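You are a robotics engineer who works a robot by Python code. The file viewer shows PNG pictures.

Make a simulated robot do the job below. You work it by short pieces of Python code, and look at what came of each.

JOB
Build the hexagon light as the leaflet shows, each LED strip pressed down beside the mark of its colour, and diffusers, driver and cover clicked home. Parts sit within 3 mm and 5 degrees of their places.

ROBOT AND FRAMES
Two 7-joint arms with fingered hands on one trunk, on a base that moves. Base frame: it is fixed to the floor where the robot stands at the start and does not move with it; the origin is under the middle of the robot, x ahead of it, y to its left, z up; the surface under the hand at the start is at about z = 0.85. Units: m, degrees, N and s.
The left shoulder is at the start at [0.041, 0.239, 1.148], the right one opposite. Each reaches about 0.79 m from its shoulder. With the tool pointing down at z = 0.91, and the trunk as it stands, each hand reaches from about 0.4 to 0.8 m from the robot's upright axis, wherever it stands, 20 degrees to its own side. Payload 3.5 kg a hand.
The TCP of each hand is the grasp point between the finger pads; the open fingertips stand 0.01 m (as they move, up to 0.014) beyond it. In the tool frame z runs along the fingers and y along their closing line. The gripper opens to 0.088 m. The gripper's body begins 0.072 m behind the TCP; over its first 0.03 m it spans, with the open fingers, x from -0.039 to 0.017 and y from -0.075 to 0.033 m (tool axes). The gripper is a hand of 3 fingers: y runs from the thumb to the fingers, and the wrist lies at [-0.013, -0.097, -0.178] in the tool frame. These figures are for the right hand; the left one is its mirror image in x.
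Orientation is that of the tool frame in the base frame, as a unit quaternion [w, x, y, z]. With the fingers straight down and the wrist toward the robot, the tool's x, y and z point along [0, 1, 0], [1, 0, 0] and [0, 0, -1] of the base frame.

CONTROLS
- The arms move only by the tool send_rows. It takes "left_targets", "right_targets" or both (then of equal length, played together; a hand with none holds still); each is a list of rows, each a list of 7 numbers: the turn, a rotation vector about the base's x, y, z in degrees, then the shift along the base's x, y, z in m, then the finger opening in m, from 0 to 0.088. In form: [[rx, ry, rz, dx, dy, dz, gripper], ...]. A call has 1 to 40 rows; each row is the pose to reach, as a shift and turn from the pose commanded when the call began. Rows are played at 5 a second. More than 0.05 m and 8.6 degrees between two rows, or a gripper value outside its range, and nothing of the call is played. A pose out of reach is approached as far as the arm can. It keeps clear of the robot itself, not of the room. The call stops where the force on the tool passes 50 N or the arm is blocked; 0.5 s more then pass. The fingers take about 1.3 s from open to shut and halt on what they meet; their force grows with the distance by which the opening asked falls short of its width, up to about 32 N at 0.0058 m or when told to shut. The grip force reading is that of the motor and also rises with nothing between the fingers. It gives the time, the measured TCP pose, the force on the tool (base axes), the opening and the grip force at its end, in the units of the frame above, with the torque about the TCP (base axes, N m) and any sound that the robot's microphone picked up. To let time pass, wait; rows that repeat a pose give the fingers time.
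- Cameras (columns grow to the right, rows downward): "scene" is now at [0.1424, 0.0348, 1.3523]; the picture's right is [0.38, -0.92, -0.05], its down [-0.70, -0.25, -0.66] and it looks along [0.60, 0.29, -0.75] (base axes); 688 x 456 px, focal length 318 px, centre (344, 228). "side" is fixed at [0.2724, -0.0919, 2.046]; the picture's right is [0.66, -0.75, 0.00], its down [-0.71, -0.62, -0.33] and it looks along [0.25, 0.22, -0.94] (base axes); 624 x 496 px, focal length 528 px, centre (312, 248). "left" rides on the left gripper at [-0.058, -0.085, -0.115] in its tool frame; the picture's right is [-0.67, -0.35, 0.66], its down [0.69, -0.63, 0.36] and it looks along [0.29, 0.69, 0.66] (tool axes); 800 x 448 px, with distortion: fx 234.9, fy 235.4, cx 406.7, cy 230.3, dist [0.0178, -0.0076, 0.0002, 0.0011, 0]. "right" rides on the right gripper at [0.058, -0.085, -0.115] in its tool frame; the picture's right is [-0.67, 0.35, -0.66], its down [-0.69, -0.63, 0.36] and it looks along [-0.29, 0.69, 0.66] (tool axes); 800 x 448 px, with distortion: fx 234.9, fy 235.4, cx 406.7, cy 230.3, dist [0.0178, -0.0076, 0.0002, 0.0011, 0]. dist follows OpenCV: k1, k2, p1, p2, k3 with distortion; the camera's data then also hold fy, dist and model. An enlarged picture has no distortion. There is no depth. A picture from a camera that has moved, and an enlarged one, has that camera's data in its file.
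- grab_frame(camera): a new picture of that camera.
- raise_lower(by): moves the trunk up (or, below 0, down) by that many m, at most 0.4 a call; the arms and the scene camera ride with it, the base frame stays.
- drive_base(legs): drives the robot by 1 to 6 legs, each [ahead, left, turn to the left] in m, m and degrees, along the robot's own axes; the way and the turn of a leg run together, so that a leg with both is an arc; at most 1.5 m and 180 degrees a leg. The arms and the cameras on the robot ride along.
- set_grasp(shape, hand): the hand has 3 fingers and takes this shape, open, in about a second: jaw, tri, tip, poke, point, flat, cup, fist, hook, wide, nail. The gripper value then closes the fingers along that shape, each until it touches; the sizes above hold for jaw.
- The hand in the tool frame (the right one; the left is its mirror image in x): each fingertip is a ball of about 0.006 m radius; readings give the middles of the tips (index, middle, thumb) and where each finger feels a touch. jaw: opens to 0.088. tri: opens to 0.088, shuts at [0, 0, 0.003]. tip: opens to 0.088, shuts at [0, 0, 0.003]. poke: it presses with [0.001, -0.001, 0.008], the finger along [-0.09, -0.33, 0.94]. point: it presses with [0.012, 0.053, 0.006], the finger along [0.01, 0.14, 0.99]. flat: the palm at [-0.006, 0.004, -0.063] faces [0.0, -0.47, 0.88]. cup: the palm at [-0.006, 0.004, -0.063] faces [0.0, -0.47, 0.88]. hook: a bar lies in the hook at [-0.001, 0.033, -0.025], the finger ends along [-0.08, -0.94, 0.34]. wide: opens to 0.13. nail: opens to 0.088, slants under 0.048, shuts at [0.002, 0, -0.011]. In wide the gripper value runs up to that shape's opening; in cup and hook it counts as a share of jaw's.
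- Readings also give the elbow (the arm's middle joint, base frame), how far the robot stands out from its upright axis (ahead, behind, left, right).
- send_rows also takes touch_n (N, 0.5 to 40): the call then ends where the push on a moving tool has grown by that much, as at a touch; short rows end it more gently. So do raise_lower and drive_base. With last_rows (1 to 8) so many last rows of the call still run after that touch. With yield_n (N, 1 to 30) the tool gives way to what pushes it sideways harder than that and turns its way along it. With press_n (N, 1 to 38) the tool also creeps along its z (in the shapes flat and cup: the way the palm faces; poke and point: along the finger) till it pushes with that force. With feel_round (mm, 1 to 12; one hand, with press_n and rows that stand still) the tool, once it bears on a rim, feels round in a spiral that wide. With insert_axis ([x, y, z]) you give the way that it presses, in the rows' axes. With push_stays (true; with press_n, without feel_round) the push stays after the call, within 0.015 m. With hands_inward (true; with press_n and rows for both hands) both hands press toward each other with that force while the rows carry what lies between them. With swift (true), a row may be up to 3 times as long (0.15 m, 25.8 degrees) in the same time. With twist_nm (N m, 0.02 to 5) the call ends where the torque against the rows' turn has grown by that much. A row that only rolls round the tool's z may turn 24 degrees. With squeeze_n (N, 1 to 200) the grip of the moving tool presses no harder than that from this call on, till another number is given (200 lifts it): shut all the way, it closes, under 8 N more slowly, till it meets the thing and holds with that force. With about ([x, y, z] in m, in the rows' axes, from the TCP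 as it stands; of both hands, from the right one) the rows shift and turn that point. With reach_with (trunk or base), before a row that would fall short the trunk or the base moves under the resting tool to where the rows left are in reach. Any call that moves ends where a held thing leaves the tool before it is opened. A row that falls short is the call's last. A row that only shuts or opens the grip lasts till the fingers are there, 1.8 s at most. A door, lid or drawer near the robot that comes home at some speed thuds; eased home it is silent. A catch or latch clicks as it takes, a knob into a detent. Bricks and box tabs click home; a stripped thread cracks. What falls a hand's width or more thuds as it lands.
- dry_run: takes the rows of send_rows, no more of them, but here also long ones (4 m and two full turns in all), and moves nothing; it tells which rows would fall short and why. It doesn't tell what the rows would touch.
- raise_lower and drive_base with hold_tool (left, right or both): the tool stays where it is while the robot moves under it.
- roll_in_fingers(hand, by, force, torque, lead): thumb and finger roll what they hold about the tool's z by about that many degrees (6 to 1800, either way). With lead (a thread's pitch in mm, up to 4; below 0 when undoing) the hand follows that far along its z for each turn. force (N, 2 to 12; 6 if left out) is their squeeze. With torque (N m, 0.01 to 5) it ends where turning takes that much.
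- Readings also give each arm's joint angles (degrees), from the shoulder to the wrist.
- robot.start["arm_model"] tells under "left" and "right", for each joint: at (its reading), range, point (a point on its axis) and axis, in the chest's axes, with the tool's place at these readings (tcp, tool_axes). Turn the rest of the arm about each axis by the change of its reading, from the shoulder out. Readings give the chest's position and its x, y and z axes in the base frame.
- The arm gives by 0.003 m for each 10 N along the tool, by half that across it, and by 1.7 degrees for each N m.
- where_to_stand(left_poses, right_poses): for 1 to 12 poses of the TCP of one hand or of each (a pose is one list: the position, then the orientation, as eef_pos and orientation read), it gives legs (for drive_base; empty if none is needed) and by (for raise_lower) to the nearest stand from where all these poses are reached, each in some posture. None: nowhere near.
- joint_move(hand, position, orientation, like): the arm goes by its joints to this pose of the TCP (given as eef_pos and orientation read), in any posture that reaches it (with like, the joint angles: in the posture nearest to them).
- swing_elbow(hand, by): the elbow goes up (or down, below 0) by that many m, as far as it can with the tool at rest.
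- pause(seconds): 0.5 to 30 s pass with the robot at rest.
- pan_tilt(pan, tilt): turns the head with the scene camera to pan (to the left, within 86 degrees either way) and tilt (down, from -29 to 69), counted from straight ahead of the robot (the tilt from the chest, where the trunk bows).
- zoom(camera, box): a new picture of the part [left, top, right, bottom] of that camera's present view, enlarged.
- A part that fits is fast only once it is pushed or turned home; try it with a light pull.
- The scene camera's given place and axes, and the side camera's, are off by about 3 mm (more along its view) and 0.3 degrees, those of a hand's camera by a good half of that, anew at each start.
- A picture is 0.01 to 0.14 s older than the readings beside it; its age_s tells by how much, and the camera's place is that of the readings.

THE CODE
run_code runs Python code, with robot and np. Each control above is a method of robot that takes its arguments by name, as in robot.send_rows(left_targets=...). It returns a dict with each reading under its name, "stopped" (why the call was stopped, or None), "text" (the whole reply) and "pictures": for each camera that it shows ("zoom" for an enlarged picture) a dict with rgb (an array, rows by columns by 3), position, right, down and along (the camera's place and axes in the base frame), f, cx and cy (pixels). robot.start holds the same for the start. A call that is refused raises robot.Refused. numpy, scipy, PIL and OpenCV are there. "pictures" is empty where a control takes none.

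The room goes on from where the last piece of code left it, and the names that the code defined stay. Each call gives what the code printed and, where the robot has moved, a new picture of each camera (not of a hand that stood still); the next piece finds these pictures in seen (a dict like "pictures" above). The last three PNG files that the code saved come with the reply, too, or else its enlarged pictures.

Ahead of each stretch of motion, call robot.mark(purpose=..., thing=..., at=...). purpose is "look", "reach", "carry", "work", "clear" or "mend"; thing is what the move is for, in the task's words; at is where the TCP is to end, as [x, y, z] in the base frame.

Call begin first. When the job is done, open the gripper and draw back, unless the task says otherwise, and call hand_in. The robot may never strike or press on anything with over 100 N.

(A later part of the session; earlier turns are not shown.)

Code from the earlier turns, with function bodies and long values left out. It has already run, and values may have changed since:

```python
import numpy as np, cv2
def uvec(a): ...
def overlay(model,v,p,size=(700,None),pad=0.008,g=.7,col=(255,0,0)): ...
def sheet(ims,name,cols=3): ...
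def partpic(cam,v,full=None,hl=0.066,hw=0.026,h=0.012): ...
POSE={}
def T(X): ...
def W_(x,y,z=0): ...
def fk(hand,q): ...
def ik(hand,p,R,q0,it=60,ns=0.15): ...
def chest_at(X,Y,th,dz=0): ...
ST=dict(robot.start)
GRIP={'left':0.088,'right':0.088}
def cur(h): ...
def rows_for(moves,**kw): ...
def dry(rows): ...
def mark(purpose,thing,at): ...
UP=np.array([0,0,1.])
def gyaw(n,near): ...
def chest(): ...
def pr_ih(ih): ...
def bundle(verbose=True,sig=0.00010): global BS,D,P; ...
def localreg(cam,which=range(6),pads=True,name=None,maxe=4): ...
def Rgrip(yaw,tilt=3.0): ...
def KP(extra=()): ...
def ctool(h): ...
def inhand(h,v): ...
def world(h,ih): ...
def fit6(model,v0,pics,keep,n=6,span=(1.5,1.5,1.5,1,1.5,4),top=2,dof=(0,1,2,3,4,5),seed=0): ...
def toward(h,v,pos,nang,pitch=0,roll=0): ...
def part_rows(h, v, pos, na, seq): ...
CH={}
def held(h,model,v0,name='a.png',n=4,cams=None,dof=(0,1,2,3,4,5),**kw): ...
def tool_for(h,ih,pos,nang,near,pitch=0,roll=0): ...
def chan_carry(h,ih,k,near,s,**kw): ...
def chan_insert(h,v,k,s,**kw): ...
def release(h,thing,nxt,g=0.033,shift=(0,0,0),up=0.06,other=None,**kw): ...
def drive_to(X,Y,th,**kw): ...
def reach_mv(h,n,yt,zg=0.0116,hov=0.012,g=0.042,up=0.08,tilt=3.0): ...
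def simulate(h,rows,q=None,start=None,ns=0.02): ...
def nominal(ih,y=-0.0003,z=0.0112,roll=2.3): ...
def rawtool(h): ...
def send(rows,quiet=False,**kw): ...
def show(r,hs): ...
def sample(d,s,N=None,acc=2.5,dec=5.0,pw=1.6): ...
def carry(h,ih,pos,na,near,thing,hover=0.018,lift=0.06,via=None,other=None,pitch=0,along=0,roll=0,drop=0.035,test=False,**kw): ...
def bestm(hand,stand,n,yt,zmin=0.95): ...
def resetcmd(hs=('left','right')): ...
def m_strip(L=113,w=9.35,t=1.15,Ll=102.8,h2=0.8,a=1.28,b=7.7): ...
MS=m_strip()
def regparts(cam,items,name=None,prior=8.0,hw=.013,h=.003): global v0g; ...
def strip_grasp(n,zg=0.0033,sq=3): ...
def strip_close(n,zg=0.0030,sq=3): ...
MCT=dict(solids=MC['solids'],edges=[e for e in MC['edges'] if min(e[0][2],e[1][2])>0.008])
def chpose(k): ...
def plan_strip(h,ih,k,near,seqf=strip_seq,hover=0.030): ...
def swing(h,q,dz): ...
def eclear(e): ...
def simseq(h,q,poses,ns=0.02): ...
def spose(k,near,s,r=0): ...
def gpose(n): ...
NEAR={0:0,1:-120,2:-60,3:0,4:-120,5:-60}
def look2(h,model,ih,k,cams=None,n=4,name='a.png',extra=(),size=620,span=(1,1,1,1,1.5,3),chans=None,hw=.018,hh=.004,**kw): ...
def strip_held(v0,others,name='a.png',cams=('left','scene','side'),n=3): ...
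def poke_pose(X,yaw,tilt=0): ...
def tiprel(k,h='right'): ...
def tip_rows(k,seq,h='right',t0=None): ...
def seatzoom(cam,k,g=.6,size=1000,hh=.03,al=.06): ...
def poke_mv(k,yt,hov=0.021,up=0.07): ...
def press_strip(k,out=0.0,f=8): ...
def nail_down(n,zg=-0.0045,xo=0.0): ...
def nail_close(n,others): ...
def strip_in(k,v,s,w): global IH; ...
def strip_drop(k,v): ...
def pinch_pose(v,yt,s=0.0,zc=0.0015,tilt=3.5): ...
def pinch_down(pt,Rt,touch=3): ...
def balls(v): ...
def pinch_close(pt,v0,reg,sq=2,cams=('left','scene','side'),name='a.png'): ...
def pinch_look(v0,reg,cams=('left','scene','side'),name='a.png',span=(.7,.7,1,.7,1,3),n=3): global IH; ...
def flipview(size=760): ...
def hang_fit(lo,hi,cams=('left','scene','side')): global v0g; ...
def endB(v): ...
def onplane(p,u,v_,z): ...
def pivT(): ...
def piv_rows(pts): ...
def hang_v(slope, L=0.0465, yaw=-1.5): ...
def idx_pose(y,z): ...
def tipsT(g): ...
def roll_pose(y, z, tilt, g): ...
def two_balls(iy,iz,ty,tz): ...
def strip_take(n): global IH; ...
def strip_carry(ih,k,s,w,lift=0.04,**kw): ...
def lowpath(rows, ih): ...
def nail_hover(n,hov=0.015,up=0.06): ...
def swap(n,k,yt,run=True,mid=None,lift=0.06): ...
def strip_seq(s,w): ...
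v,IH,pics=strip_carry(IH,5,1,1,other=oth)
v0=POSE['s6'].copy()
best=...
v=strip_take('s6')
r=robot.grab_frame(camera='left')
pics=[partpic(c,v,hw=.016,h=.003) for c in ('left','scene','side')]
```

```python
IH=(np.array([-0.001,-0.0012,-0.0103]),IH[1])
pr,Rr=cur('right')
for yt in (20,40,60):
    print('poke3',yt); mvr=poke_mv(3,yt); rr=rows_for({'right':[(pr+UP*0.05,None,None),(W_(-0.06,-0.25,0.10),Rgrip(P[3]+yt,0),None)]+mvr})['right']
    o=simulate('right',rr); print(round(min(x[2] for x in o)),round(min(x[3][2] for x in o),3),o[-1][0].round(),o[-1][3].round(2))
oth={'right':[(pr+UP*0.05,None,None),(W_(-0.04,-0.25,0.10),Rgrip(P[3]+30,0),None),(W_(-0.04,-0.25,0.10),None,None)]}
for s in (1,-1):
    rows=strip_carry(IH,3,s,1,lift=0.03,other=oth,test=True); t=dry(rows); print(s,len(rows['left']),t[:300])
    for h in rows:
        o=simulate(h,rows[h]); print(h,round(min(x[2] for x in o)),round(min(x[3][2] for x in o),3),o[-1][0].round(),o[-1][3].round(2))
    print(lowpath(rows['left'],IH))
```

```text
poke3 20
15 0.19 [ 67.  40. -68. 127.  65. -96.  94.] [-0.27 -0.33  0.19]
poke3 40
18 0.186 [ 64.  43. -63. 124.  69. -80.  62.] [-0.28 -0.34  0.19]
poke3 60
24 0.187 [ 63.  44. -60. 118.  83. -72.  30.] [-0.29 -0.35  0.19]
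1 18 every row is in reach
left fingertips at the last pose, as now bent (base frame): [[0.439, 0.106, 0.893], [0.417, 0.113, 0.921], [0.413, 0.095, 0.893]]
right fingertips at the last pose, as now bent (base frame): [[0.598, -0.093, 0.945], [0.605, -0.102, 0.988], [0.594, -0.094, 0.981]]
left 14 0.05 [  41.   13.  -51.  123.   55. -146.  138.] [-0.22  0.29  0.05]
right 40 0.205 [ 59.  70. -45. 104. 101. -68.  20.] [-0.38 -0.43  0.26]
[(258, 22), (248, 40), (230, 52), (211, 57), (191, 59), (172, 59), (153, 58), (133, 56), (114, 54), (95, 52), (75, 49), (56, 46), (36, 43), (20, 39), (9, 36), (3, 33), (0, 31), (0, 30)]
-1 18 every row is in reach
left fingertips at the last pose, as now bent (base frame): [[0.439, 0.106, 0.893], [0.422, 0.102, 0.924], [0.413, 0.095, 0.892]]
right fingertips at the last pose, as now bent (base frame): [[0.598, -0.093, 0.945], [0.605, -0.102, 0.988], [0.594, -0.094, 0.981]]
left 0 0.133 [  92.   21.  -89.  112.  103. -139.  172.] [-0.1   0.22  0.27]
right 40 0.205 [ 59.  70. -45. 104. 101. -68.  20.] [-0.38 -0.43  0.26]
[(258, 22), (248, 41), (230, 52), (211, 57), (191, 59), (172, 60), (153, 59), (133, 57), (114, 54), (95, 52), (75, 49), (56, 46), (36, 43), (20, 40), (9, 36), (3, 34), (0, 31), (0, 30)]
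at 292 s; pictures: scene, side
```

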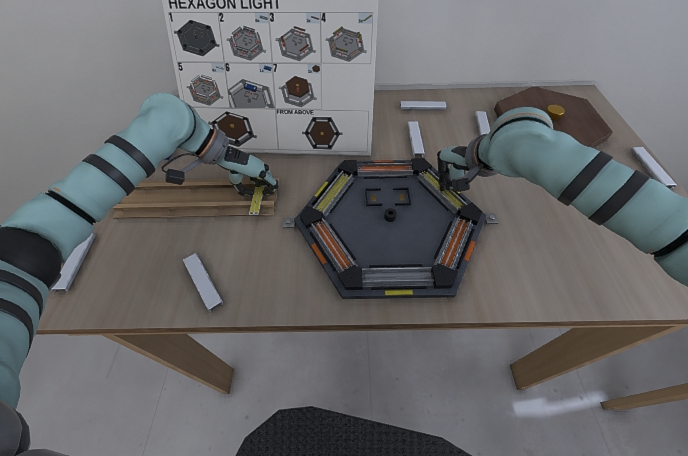

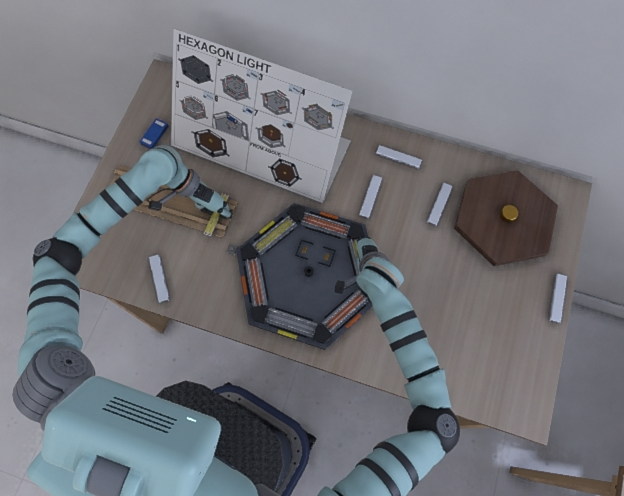

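```python
def posture_scan(h,stand,p,R,q0):
    t,Rc=chest_at(*stand) if stand else chest()
    q,e,mg=ik(h,Rc.T@(p-t),Rc.T@R,np.array(q0,float),it=80,ns=0.02); out=[]
    if e>0.001: return None
    for sg in (1,-1):
        qq=q.copy(); nprev=None
        for i in range(120):
            pp,RR,pts,axs=fk(h,qq); J=np.vstack([np.cross(axs,pp-pts).T,0.25*axs.T]); n=np.linalg.svd(J)[2][-1]
            n=n*(sg*np.sign(n[2]) if nprev is None else np.sign(n@nprev)); nprev=n
            qq,e,mg=ik(h,Rc.T@(p-t),Rc.T@R,qq+n*2,it=3,ns=0)
            if e>0.001 or mg<1: break
            out.append((mg,T(Rc@fk(h,qq)[2][3]+t),qq.copy()))
    return out
pos,na=chpose(3)
for s in (1,0,-1):
    pt,Rt=tool_for('left',IH,pos+UP*0.017,na,P[3],-12*s,0)
    o=posture_scan('left',None,pt,Rt,[41,13,-51,123,55,-130,130])
    if not o: print(s,'none'); continue
    o.sort(key=lambda x:x[1][2])
    print('s',s)
    for x in o[::max(1,len(o)//9)]: print('   ',round(x[0]),x[1].round(2),x[2].round())
```

```text
s 1
    15 [-0.35  0.23  0.  ] [  19.   -8.  -39.  122.   16. -126.   93.]
    19 [-0.33  0.24  0.  ] [  22.   -4.  -40.  122.   21. -129.   99.]
    22 [-0.32  0.26  0.01] [  25.   -1.  -42.  122.   26. -132.  106.]
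    21 [-0.3   0.27  0.01] [  27.    2.  -44.  123.   32. -135.  112.]
    21 [-0.27  0.28  0.02] [  31.    6.  -46.  123.   38. -138.  120.]
    21 [-0.23  0.29  0.04] [  39.   13.  -52.  123.   49. -142.  134.]
    20 [-0.19  0.31  0.07] [  47.   19.  -58.  124.   59. -142.  146.]
    15 [-0.15  0.31  0.12] [  57.   25.  -67.  124.   66. -139.  157.]
    7 [-0.12  0.31  0.18] [  69.   29.  -77.  124.   71. -131.  165.]
s 0
    12 [-0.34  0.21  0.01] [  23.  -11.  -40.  116.   16. -138.   95.]
    13 [-0.34  0.21  0.01] [  24.  -10.  -41.  116.   18. -139.   97.]
    9 [-0.36  0.2   0.01] [  20.  -14.  -39.  116.    9. -133.   87.]
    16 [-0.32  0.22  0.01] [  26.   -7.  -42.  117.   24. -143.  103.]
    6 [-0.37  0.19  0.02] [  18.  -17.  -37.  116.    4. -129.   82.]
    5 [-0.38  0.19  0.02] [  17.  -18.  -37.  116.    1. -127.   79.]
    15 [-0.3   0.23  0.02] [  30.   -4.  -44.  117.   34. -149.  113.]
    12 [-0.29  0.24  0.02] [  31.   -2.  -45.  117.   38. -152.  117.]
    10 [-0.28  0.24  0.02] [  33.   -1.  -46.  117.   42. -154.  122.]
    6 [-0.26  0.25  0.03] [  35.    2.  -48.  117.   50. -158.  129.]
    2 [-0.25  0.25  0.04] [  37.    4.  -49.  117.   56. -162.  135.]
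s -1
    8 [-0.34  0.19  0.02] [  26.  -15.  -41.  109.   15. -147.   95.]
    9 [-0.33  0.19  0.02] [  27.  -14.  -41.  109.   17. -149.   97.]
    10 [-0.33  0.19  0.02] [  27.  -13.  -42.  109.   19. -150.   98.]
    10 [-0.33  0.19  0.02] [  27.  -13.  -42.  109.   20. -151.   99.]
    5 [-0.35  0.18  0.02] [  23.  -18.  -39.  109.    6. -141.   87.]
    5 [-0.36  0.18  0.02] [  23.  -18.  -39.  109.    5. -140.   86.]
    4 [-0.36  0.18  0.02] [  22.  -19.  -39.  109.    3. -138.   83.]
    7 [-0.31  0.2   0.02] [  30.  -11.  -43.  109.   29. -157.  108.]
    5 [-0.31  0.2   0.03] [  30.  -10.  -43.  110.   31. -159.  110.]
    3 [-0.31  0.2   0.03] [  31.   -9.  -44.  110.   34. -161.  112.]
    2 [-0.37  0.17  0.03] [  20.  -21.  -38.  109.   -3. -134.   78.]
at 292 s; pictures: none, as the robot has not moved
```

```python
def best_post(h,stand,p,R,seeds):
    res=[]
    for q0 in seeds:
        o=posture_scan(h,stand,p,R,q0)
        if o: res+=[x for x in o if x[2][5]<0]
    if not res: return 'none'
    ok=[x for x in res if eclear(x[1])>0.11]
    b=max(res,key=lambda x:x[0]); s=f"best mg {b[0]:.0f} el {b[1].round(2)}"
    if ok: b=max(ok,key=lambda x:x[0]); s+=f" | clear: mg {b[0]:.0f} el {b[1].round(2)} q {b[2].round()}"
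    return s
seeds=[[41,13,-51,123,55,-130,130],[60,50,-30,90,125,-90,-60],[70,60,-30,90,130,-110,-130]]
pos,na=chpose(3)
for stand in [None,(-0.58,0.09,-12.3),(-0.62,0.12,-12.3),(-0.55,0.2,-30),(-0.55,0.0,0)]:
    for near in (0,-180):
        for s in (1,0,-1):
            pt,Rt=tool_for('left',IH,pos+UP*0.017,na,P[3]+near,-12*s,0)
            print(stand,near,s,best_post('left',stand,pt,Rt,seeds))
```

```text
None 0 1 best mg 22 el [-0.32  0.25  0.01] | clear: mg 22 el [-0.32  0.25  0.01] q [  24.   -1.  -42.  122.   26. -132.  105.]
None 0 0 best mg 17 el [-0.31  0.23  0.02] | clear: mg 17 el [-0.31  0.23  0.02] q [  28.   -6.  -43.  117.   28. -146.  107.]
None 0 -1 best mg 11 el [-0.32  0.19  0.02] | clear: mg 11 el [-0.32  0.19  0.02] q [  28.  -12.  -42.  109.   22. -153.  102.]
None -180 1 best mg 21 el [-0.13  0.28  0.14] | clear: mg 21 el [-0.13  0.28  0.14] q [  62.   20.  -46.   82.  143. -129.  -57.]
None -180 0 best mg 15 el [-0.12  0.26  0.17] | clear: mg 15 el [-0.12  0.26  0.17] q [  69.   18.  -54.   75.  149. -133.  -48.]
None -180 -1 best mg 7 el [-0.12  0.22  0.2 ] | clear: mg 7 el [-0.12  0.22  0.2 ] q [  76.   15.  -62.   66.  157. -139.  -40.]
(-0.58, 0.09, -12.3) 0 1 best mg 31 el [-0.31  0.28  0.04] | clear: mg 31 el [-0.31  0.28  0.04] q [  36.    8.  -39.  113.   36. -125.  109.]
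(-0.58, 0.09, -12.3) 0 0 best mg 28 el [-0.2   0.29  0.15] | clear: mg 28 el [-0.2   0.29  0.15] q [  64.   24.  -65.  109.   71. -136.  144.]
(-0.58, 0.09, -12.3) 0 -1 best mg 22 el [-0.22  0.15  0.42] | clear: mg 22 el [-0.22  0.15  0.42] q [ 125.   12. -125.  102.   96.  -76.  150.]
(-0.58, 0.09, -12.3) -180 1 best mg 19 el [-0.2   0.24  0.16] | clear: mg 19 el [-0.2   0.24  0.16] q [  67.   14.  -38.   61.  145. -144.  -60.]
(-0.58, 0.09, -12.3) -180 0 best mg 12 el [-0.19  0.22  0.19] | clear: mg 12 el [-0.19  0.22  0.19] q [  74.   12.  -46.   52.  152. -149.  -52.]
(-0.58, 0.09, -12.3) -180 -1 best mg 3 el [-0.2   0.18  0.21] | clear: mg 3 el [-0.2   0.18  0.21] q [  81.    6.  -55.   38.  161. -157.  -44.]
(-0.62, 0.12, -12.3) 0 1 best mg 42 el [-0.26  0.32  0.11] | clear: mg 42 el [-0.26  0.32  0.11] q [  56.   19.  -52.  102.   50. -116.  124.]
(-0.62, 0.12, -12.3) 0 0 best mg 39 el [-0.23  0.3   0.16] | clear: mg 39 el [-0.23  0.3   0.16] q [  68.   20.  -64.   96.   65. -125.  133.]
(-0.62, 0.12, -12.3) 0 -1 best mg 34 el [-0.22  0.26  0.21] | clear: mg 34 el [-0.22  0.26  0.21] q [  80.   18.  -75.   89.   79. -129.  138.]
(-0.62, 0.12, -12.3) -180 1 best mg 24 el [-0.24  0.21  0.22] | clear: mg 24 el [-0.24  0.21  0.22] q [  81.    5.  -39.   29.  140. -140.  -79.]
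(-0.62, 0.12, -12.3) -180 0 none
(-0.62, 0.12, -12.3) -180 -1 none
(-0.55, 0.2, -30) 0 1 best mg 26 el [-0.26  0.29  0.03] | clear: mg 16 el [-0.31  0.27  0.02] q [  28.   -7.  -29.  112.   15. -129.  105.]
(-0.55, 0.2, -30) 0 0 best mg 17 el [-0.29  0.25  0.04] | clear: mg 12 el [-0.31  0.24  0.03] q [  32.  -11.  -28.  105.   17. -140.  106.]
(-0.55, 0.2, -30) 0 -1 best mg 10 el [-0.3   0.22  0.05] | clear: mg 10 el [-0.3   0.22  0.05] q [  37.  -13.  -28.   96.   21. -153.  109.]
(-0.55, 0.2, -30) -180 1 best mg 28 el [-0.14  0.28  0.13] | clear: mg 28 el [-0.14  0.28  0.13] q [  58.   19.  -29.   73.  136. -135.  -51.]
(-0.55, 0.2, -30) -180 0 best mg 21 el [-0.13  0.25  0.16] | clear: mg 21 el [-0.13  0.25  0.16] q [  65.   17.  -36.   64.  143. -142.  -41.]
(-0.55, 0.2, -30) -180 -1 best mg 12 el [-0.13  0.22  0.18] | clear: mg 12 el [-0.13  0.22  0.18] q [  72.   14.  -44.   52.  152. -149.  -33.]
(-0.55, 0.0, 0) 0 1 best mg 23 el [-0.39  0.21  0.01] | clear: mg 23 el [-0.39  0.21  0.01] q [  25.    0.  -34.  121.   30. -119.   85.]
(-0.55, 0.0, 0) 0 0 best mg 27 el [-0.34  0.22  0.03] | clear: mg 27 el [-0.34  0.22  0.03] q [  34.    4.  -42.  117.   38. -135.   99.]
(-0.55, 0.0, 0) 0 -1 best mg 26 el [-0.19  0.26  0.2 ] | clear: mg 26 el [-0.19  0.26  0.2 ] q [  77.   24.  -79.  113.   83. -138.  146.]
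(-0.55, 0.0, 0) -180 1 best mg 12 el [-0.2   0.24  0.18] | clear: mg 12 el [-0.2   0.24  0.18] q [  70.   18.  -52.   68.  152. -138.  -67.]
(-0.55, 0.0, 0) -180 0 best mg 7 el [-0.19  0.22  0.2 ] | clear: mg 7 el [-0.19  0.22  0.2 ] q [  77.   15.  -61.   62.  157. -141.  -60.]
(-0.55, 0.0, 0) -180 -1 none
at 292 s; pictures: none, as the robot has not moved
```

```python
NEAR[3]=-180
oth={'right':[(pr+UP*0.05,None,None),(W_(-0.04,-0.27,0.10),Rgrip(P[3]+30,0),None),(W_(-0.04,-0.27,0.10),None,None)]}
rows=strip_carry(IH,3,1,1,lift=0.03,other=oth,test=True); t=dry(rows); print(len(rows['left']),t[:300])
for h in rows:
    o=simulate(h,rows[h]); print(h,round(min(x[2] for x in o)),round(min(x[3][2] for x in o),3),o[-1][0].round(),o[-1][3].round(2))
print(lowpath(rows['left'],IH)); print(rows['left'][-1].round(3))
p,R=cur('left'); print([round(np.linalg.norm(p+a[3:6]-pr-b[3:6]),2) for a,b in zip(rows['left'],rows['right'])])
```

```text
18 every row is in reach
left fingertips at the last pose, as now bent (base frame): [[0.414, 0.098, 0.893], [0.43, 0.102, 0.924], [0.439, 0.109, 0.892]]
right fingertips at the last pose, as now bent (base frame): [[0.606, -0.112, 0.945], [0.612, -0.12, 0.988], [0.602, -0.112, 0.981]]
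left 19 0.163 [  66.   23.  -51.   82.  145. -123.  -60.] [-0.12  0.28  0.16]
right 42 0.205 [ 58.  71. -44. 102. 103. -67.  16.] [-0.38 -0.44  0.26]
[(258, 22), (249, 40), (230, 52), (211, 57), (192, 59), (173, 60), (153, 58), (134, 57), (115, 54), (95, 52), (76, 49), (56, 46), (37, 43), (20, 40), (9, 36), (3, 34), (0, 31), (0, 30)]
[ -5.094 -11.727 -88.519  -0.08   -0.316   0.027   0.   ]
[np.float64(0.37), np.float64(0.36), np.float64(0.35), np.float64(0.34), np.float64(0.33), np.float64(0.32), np.float64(0.32), np.float64(0.31), np.float64(0.31), np.float64(0.3), np.float64(0.3), np.float64(0.3), np.float64(0.29), np.float64(0.29), np.float64(0.29), np.float64(0.29), np.float64(0.29), np.float64(0.29)]
at 292 s; pictures: scene, side
```

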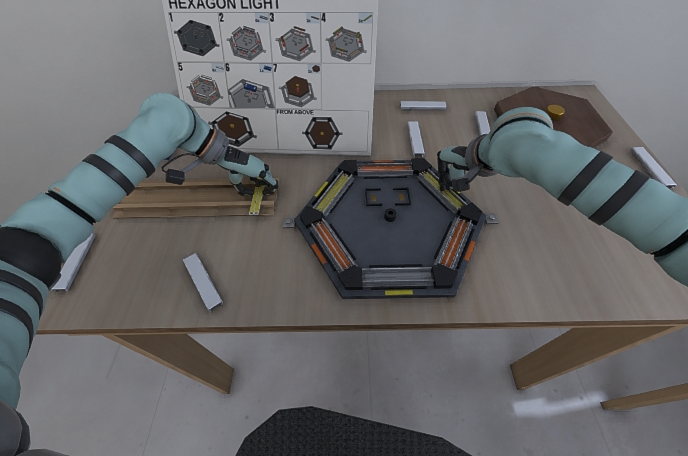

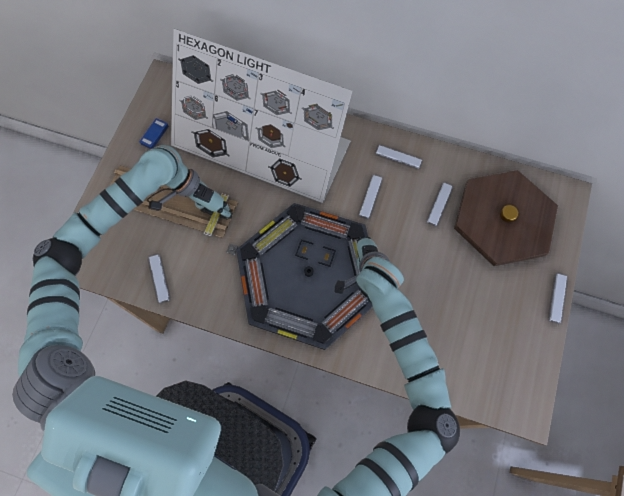

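```python
p,R=cur('left'); mark('carry','yellow LED strip',chpose(3)[0]+UP*0.02)
r=send({'left':np.array([np.r_[0,0,0,0,0,0.004,0],np.r_[0,0,0,0,0,0.010,0]]),'right':np.array([np.r_[0,0,0,0,0,0.006,GRIP['right']],np.r_[0,0,0,0,0,0.016,GRIP['right']]])})
print(ST['left_fingertips'])
localreg('left',pads=False); localreg('scene',pads=False)
v0=world('left',IH); pics=[partpic(c,v0,hw=.016,h=.003) for c in ('left','scene','side')]
v,sc=fit6(MS,v0,pics,KP(),n=3,span=(.7,.7,1,.7,1,3)); IH=inhand('left',v); print(sc,pr_ih(IH),balls(v),T(v[:3]))
sheet([overlay(MS,v,p,(620,)) for p in pics],'a.png')
```

```text
[left] cam-cmd [-0.7  0.4 -0.9] eef-cmd [ 1.1 -0.1 -1. ] rot [ 0.08 -0.06  0.08]
  [right] cam-cmd [-0.6 -1.1  0.2] eef-cmd [ 1.2 -2.6  0.1] rot [ 0.07  0.21 -0.21]
left: t=293.2 p=[0.5063 0.4136 0.8642] yaw=-67.3 tilt=[-3.3 -1.5] F=[-0.4, -0.9, -0.3] w=0.0149 f=2.2 q=[45, 56, -26, 78, 125, -90, -37] elbT=[-0.18  0.48  0.17]
right: t=293.2 p=[0.6407 0.0723 0.8898] yaw=42.6 tilt=[0.1 0.2] F=[-0.3, 0.2, -0.6] w=0.0002 f=0.0 q=[70, 40, -57, 84, 76, -69, 44] elbT=[-0.26 -0.32  0.21]
  stopped:  {'left_touch': [[-0.0018, 0.0083, -0.0096], None, [-0.0026, -0.0107, -0.0125]]}
[[-0.0022, 0.0122, -0.0091], [0.0067, -0.003, -0.0429], [-0.0024, -0.0158, -0.0122]]
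left reg [('m', 1), ('m', 2)] raw err [-0.53  0.2 ] rms 0.05
scene reg [('m', 1), ('m', 2), ('m', 3), ('m', 4)] raw err [0.02 0.02] rms 0.04
0.4427126682005614 in hand: [ -1.02  -1.48 -10.73] mm, turn [ 5.25 -0.26  0.6 ] [[-1.0, -13.8, -0.4], [-1.5, 14.4, 0.1]] [0.0699 0.2591 0.0241]
at 293 s; pictures: scene, right, left, side, a.png
```

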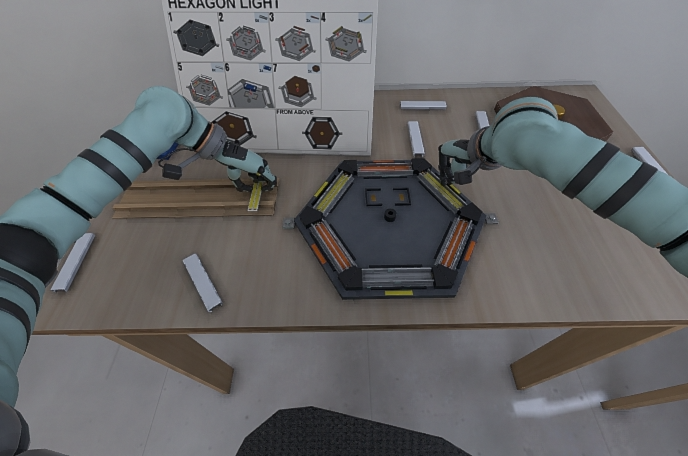

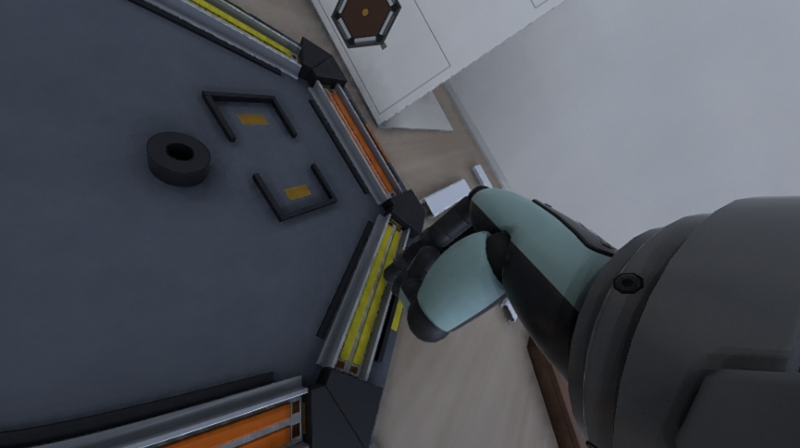

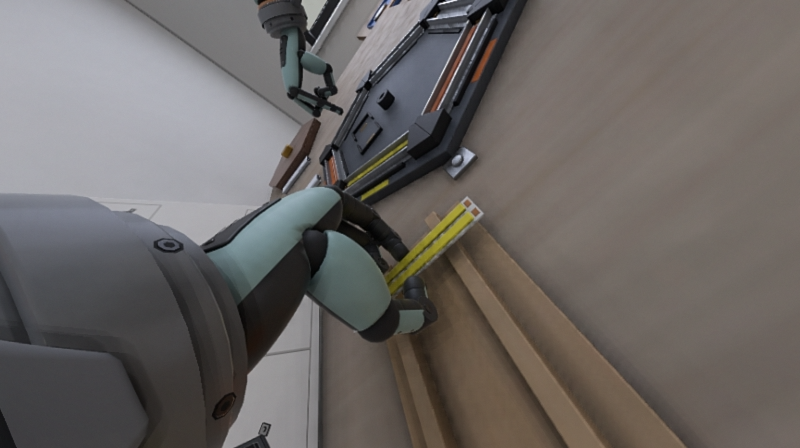

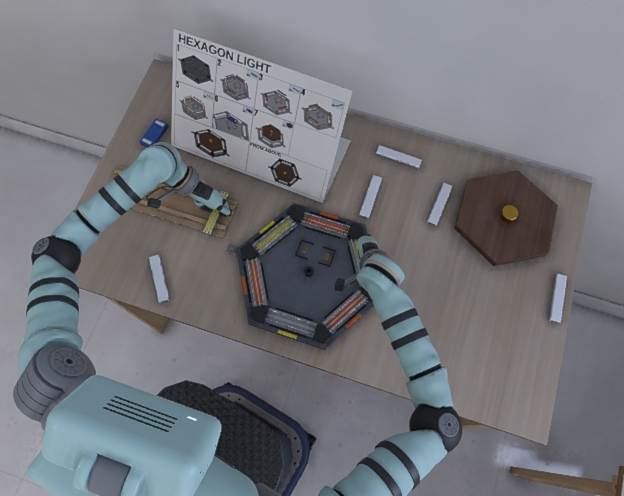

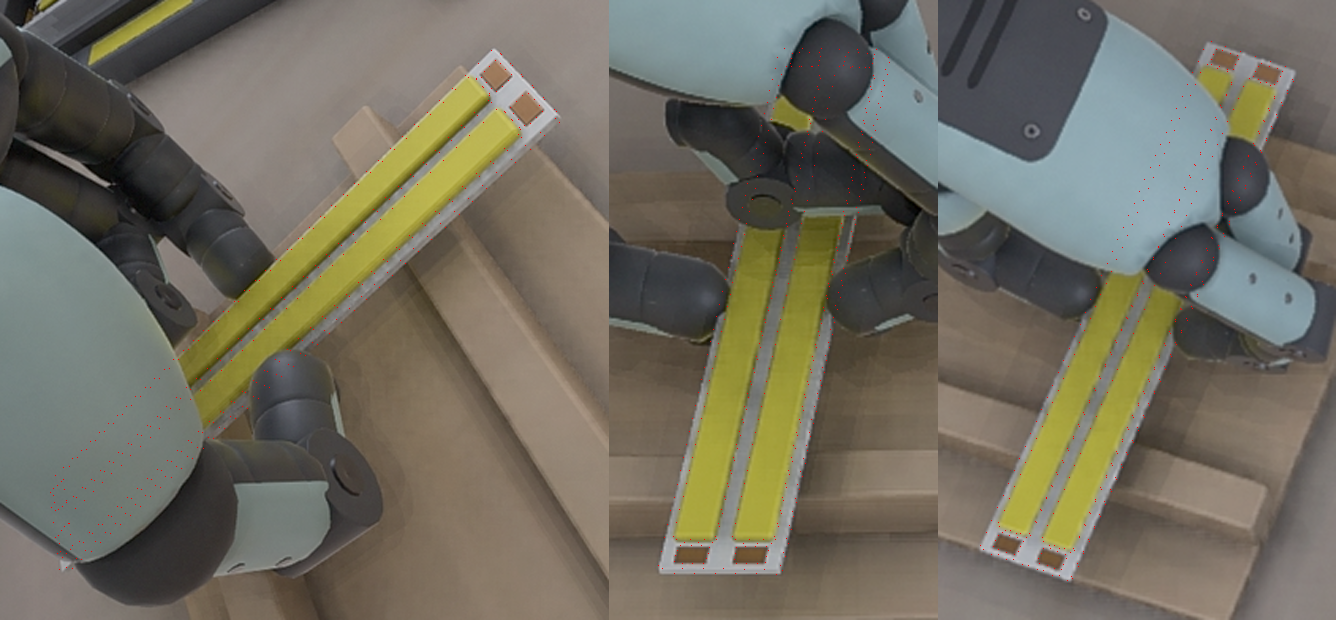

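```python
pr,Rr=cur('right')
oth={'right':[(pr+UP*0.04,None,None),(W_(-0.04,-0.27,0.10),Rgrip(P[3]+30,0),None),(W_(-0.04,-0.27,0.10),None,None)]}
rows=strip_carry(IH,3,1,1,lift=0.02,other=oth,test=True); print(lowpath(rows['left'],IH))
v,IH,pics=strip_carry(IH,3,1,1,lift=0.02,other=oth)
```

```text
[(258, 31), (247, 47), (229, 56), (210, 59), (191, 61), (172, 60), (152, 59), (133, 57), (114, 55), (95, 52), (75, 50), (56, 46), (37, 43), (20, 40), (9, 36), (3, 34), (0, 31), (0, 30)]
  [left] cam-cmd [-0.5  1.   0.2] eef-cmd [ 0.9  0.2 -0.2] rot [ 0.18 -0.05  0.22]
  [right] cam-cmd [-0.1 -0.4  1.1] eef-cmd [ 2.2 -2.5 -0. ] rot [-0.08 -0.05 -0.24]
left: t=297.8 p=[0.4237 0.0972 0.8823] yaw=-157.6 tilt=[-12.5   0.5] F=[0.2, 0.5, 0.2] w=0.0149 f=1.7 q=[66, 22, -50, 82, 146, -126, -58] elbT=[-0.12  0.28  0.16]
right: t=297.8 p=[ 0.6079 -0.114   0.951 ] yaw=52.7 tilt=[-0.  -0.1] F=[0.3, 0.5, 0.1] w=0.0002 f=0.1 q=[58, 72, -44, 102, 103, -67, 16] elbT=[-0.39 -0.44  0.26]
  stopped:  {'left_touch': [[-0.0014, 0.0079, -0.0095], None, [-0.0015, -0.0101, -0.012]]}
scene reg [('m', 2), ('m', 3), ('m', 4)] raw err [0.1  0.06] rms 0.03
left no marks
regparts [0.35 0.37 0.04 0.19 0.18 0.56] 0.395 tool shift [ 0.2  0.1 -0.4] vs eef [-1.2  0.8  0. ] vs cmd [-0.2  1.1 -0.2]
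score 0.449 rel [ -0.22   0.47  28.42  -0.   -10.43  -0.48] in hand: [-0.83 -1.04 -9.65] mm, turn [ 5.68 -1.09  0.45]
at 298 s; pictures: scene, right, left, side, a.png
```

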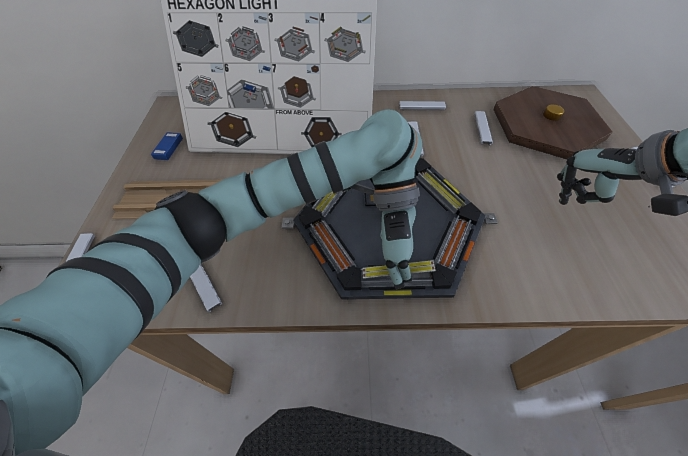

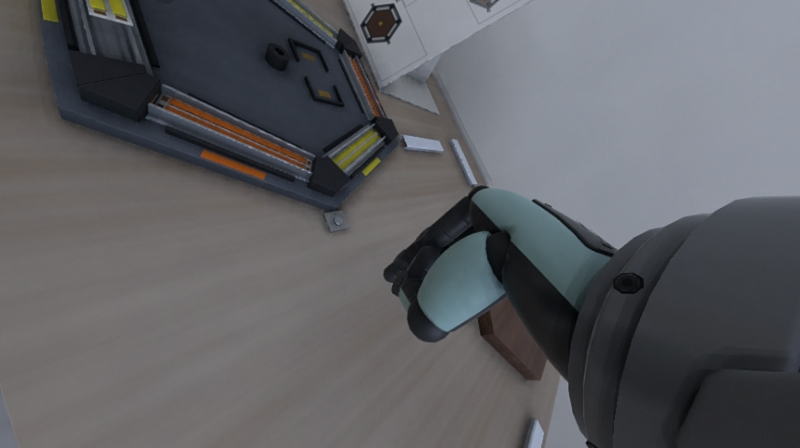

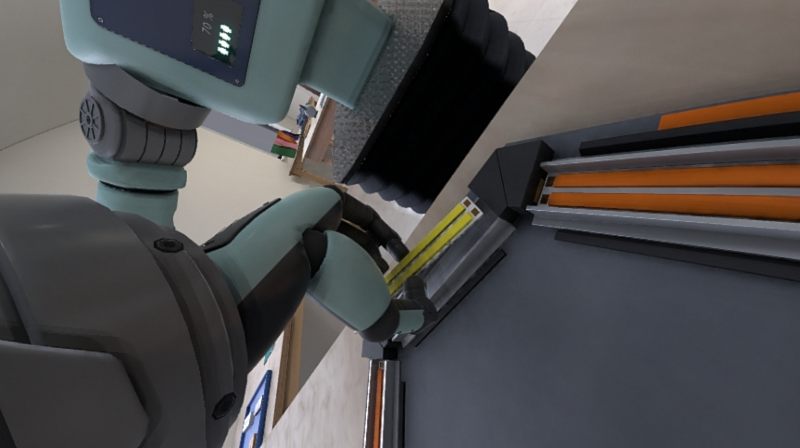

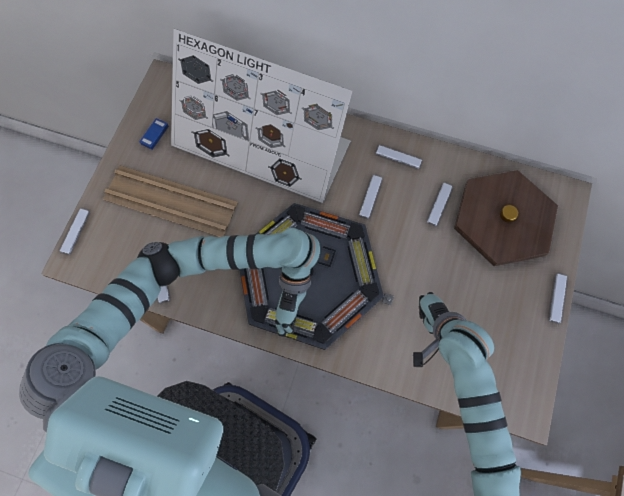

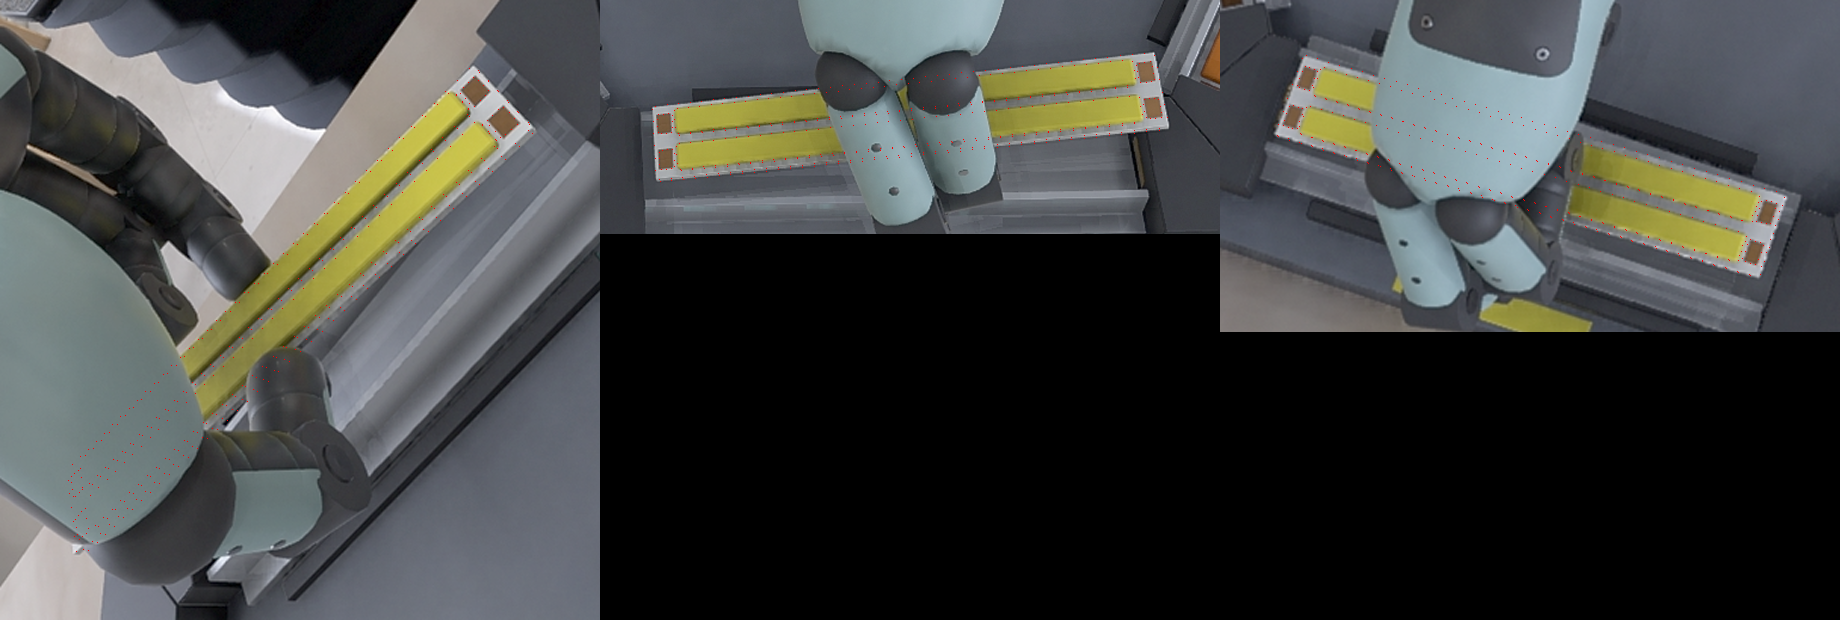

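```python
v=strip_in(3,v,1,1)
```

```text
[left] cam-cmd [ 0.6 -0.1 -1.8] eef-cmd [ 1.5 -0.6 -1.2] rot [-0.05 -0.06  0.25]
left: t=299.9 p=[0.4243 0.0973 0.869 ] yaw=-157.7 tilt=[-14.6   0.1] F=[0.0, 0.1, 1.1] w=0.0149 f=1.8 q=[63, 22, -48, 81, 144, -125, -61] elbT=[-0.13  0.29  0.15]
  stopped:  {'left_touch': [[-0.0015, 0.0079, -0.01], None, [-0.0036, -0.0109, -0.0095]]}
scene reg [('m', 2), ('m', 3), ('m', 4)] raw err [ 0.03 -0.05] rms 0.04
left no marks
regparts [-0.03  1.06 -0.36  0.33  0.62  0.38] 0.345 tool shift [ 0.9  0.  -0.3] vs eef [ 0.   0.5 -0.9] vs cmd [ 1.5 -0.1 -2.2]
score 0.423 rel [  0.56  -0.64  15.19   0.23 -12.73   0.69] in hand: [ -1.94  -0.39 -11.03] mm, turn [ 4.98 -0.68  0.55]
low end: up 2.74 out -0.41
at 300 s; pictures: scene, left, side, a.png
```

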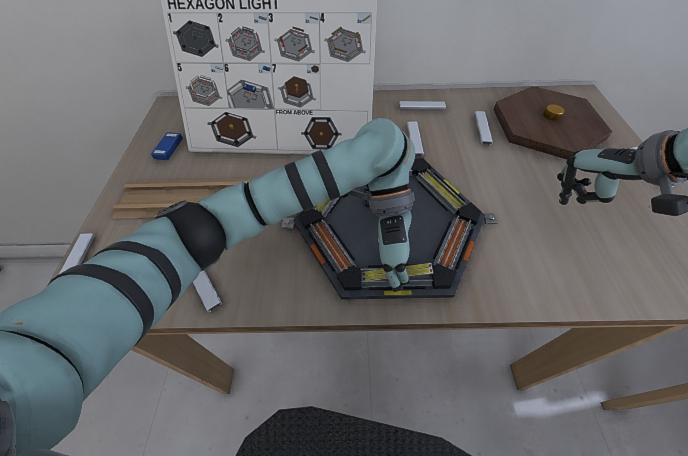

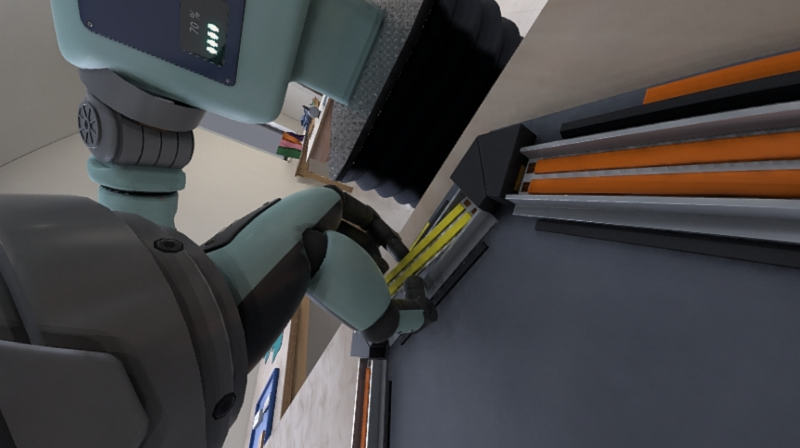

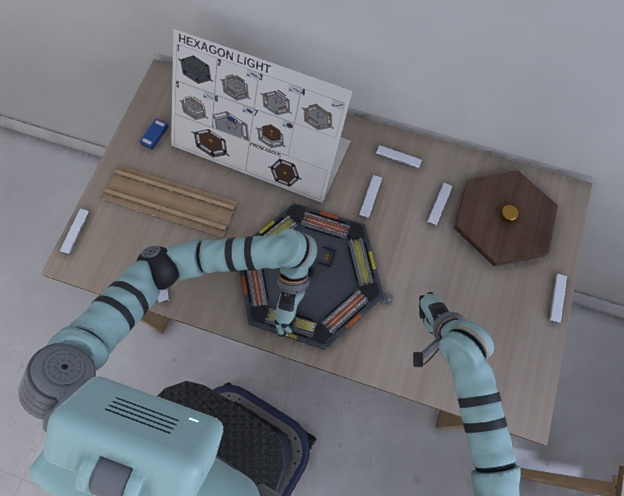

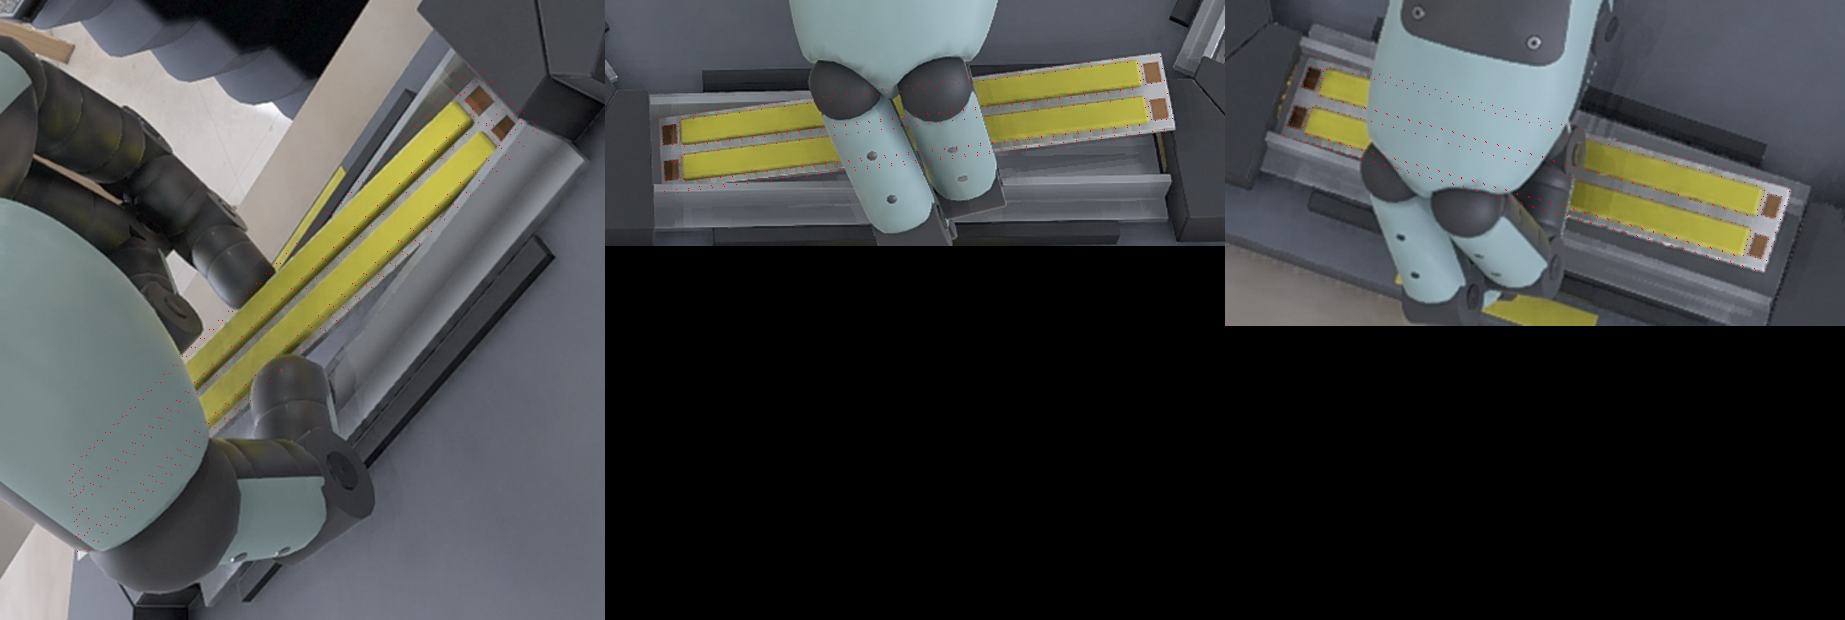

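```python
v=strip_drop(3,v)
```

```text
[left] cam-cmd [ 0.1 -0.3 -1. ] eef-cmd [ 0.9 -0.7 -2.7] rot [ 0.01 -0.07  0.15]
left: t=301.2 p=[0.4233 0.097  0.8678] yaw=-157.7 tilt=[-14.6   0.1] F=[0.6, 0.3, -1.0] w=0.0284 f=0.1 q=[63, 22, -48, 81, 144, -125, -61] elbT=[-0.13  0.29  0.15]
scene reg [('m', 2), ('m', 4)] raw err [0.07 0.02] rms 0.02
seat 3 0.413 [ 0.75  0.09  0.02 -0.12 -0.05 -0.17]
at 301 s; pictures: scene, left, side
```

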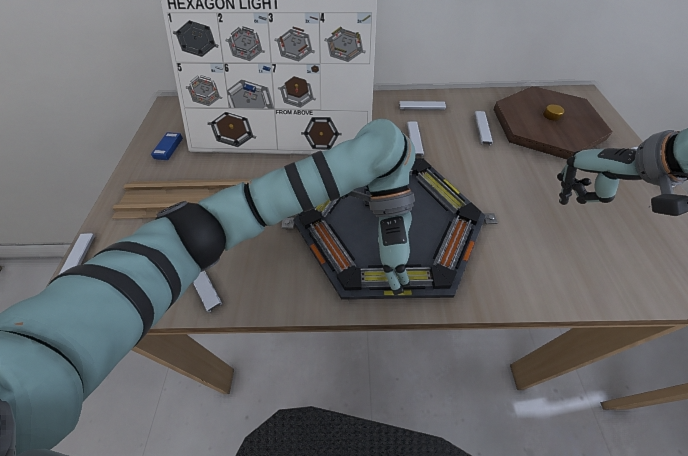

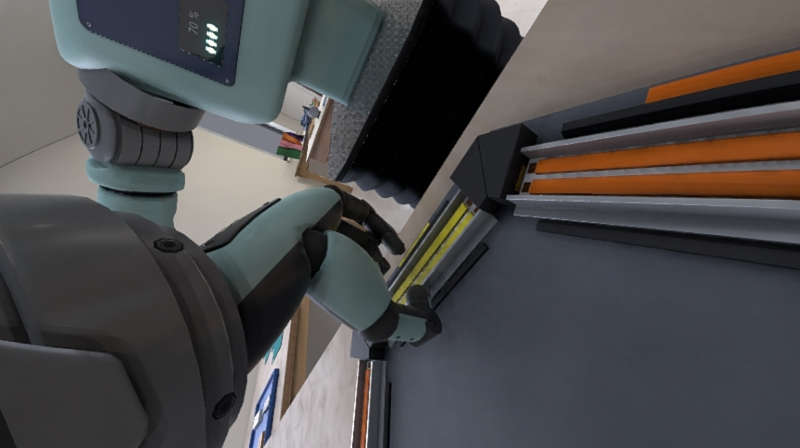

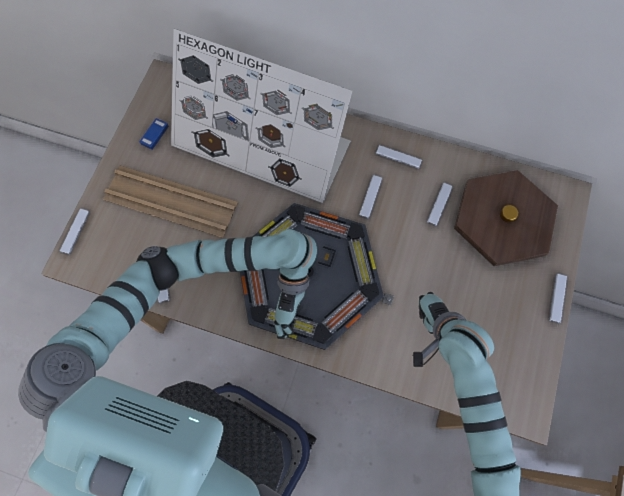

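```python
p,R=cur('left'); pr,Rr=cur('right')
w,gp=reach_mv('left','d5',-54,zg=0.0095,hov=0.045,g=0.028,up=0.09)
mv={'left':[(p+UP*0.07,None,None)]+w,'right':[(pr,None,None)]+poke_mv(3,60)}
rows=rows_for(mv); t=dry(rows); print(len(rows['left']),t[:200])
for h in rows:
    o=simulate(h,rows[h]); print(h,round(min(x[2] for x in o)),round(min(x[3][2] for x in o),3),o[-1][0].round(),o[-1][3].round(2))
print([round(np.linalg.norm(p+a[3:6]-pr-b[3:6]),2) for a,b in zip(rows['left'],rows['right'])])
print(POSE['d5'],T(POSE['d5'][:3]),POSE['d6'],T(POSE['d6'][:3]))
```

```text
23 every row is in reach
left fingertips at the last pose, as now bent (base frame): [[0.313, 0.396, 0.92], [0.298, 0.415, 0.948], [0.279, 0.417, 0.918]]
right fingertips at the last pose, as now bent (b
left 8 0.153 [-22.  74.  19. 136.  98. -61.   5.] [-0.4   0.61  0.23]
right 23 0.182 [ 62.  43. -59. 119.  83. -73.  31.] [-0.29 -0.35  0.18]
[np.float64(0.29), np.float64(0.28), np.float64(0.28), np.float64(0.28), np.float64(0.28), np.float64(0.28), np.float64(0.28), np.float64(0.28), np.float64(0.29), np.float64(0.29), np.float64(0.29), np.float64(0.29), np.float64(0.29), np.float64(0.3), np.float64(0.3), np.float64(0.3), np.float64(0.31), np.float64(0.31), np.float64(0.32), np.float64(0.32), np.float64(0.33), np.float64(0.33), np.float64(0.33)]
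[ 0.2985  0.4055  0.8511 58.6109  0.      0.    ] [-0.1229  0.3285  0.    ] [ 0.2461  0.6454  0.8511 24.5759  0.      0.    ] [-0.0781  0.57    0.    ]
at 301 s; pictures: scene, side
```

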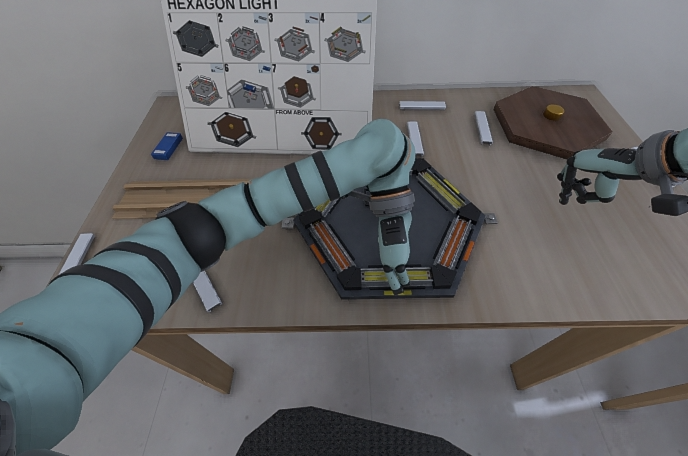

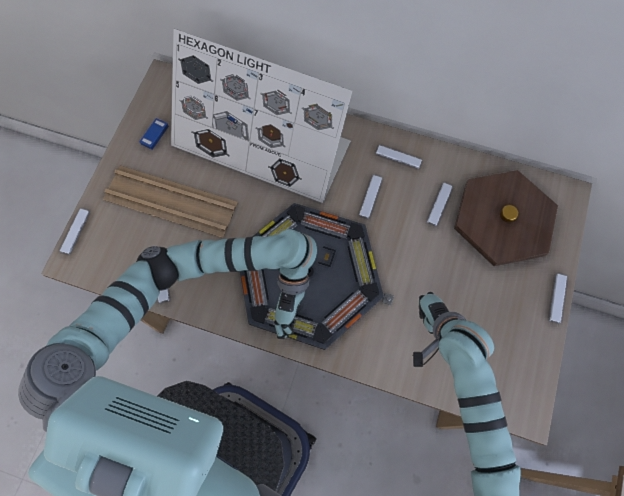

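```python
def dpose(n,yt,zg=0.0116): return (n,np.r_[POSE[n][:2],POSE[n][2]+zg],Rgrip(gyaw(n,yt),3))
def kpose(k,yt): 
    pos,na=chpose(k); return ('k%d'%k,pos+UP*(0.00685+0.0116),Rgrip(gyaw(k,yt),3))
q=np.array(ST['left_joint angles'])
for seq in ([dpose('d5',-234),kpose(3,-180),dpose('d6',-88),kpose(4,-120)],[dpose('d5',-234),kpose(4,-120),dpose('d6',-88),kpose(3,-180)],[dpose('d5',-54),kpose(4,-120),dpose('d6',-88),kpose(3,-180)],[dpose('d6',-88),kpose(3,-180),dpose('d5',-234),kpose(4,-120)]):
    o,qq=simseq('left',q,seq); print(o,qq.round())
```

```text
['d5: mg0/17 e13 cl0.15', 'k3: mg0/7 e4 cl0.26', 'd6: mg0/0 e121 cl0.26', 'k4: mg0/39 e0 cl0.18'] [ 72.  16. -52.  69. 115. -85. -29.]
['d5: mg0/17 e13 cl0.15', 'k4: mg0/30 e5 cl0.25', 'd6: mg0/0 e123 cl0.26', 'k3: mg0/13 e1 cl0.19'] [  73.   21.  -59.   77.  151. -128.  -52.]
['d5: mg10/11 e0 cl0.15', 'k4: mg8/37 e0 cl0.16', 'd6: mg8/10 e0 cl0.17', 'k3: mg7/13 e0 cl0.19'] [  72.   21.  -57.   77.  151. -130.  -50.]
['d6: mg4/7 e0 cl0.15', 'k3: mg5/13 e0 cl0.19', 'd5: mg0/19 e18 cl0.19', 'k4: mg0/29 e6 cl0.26'] [ 87.  23. -79.  69. 135. -63. -41.]
at 301 s; pictures: none, as the robot has not moved
```

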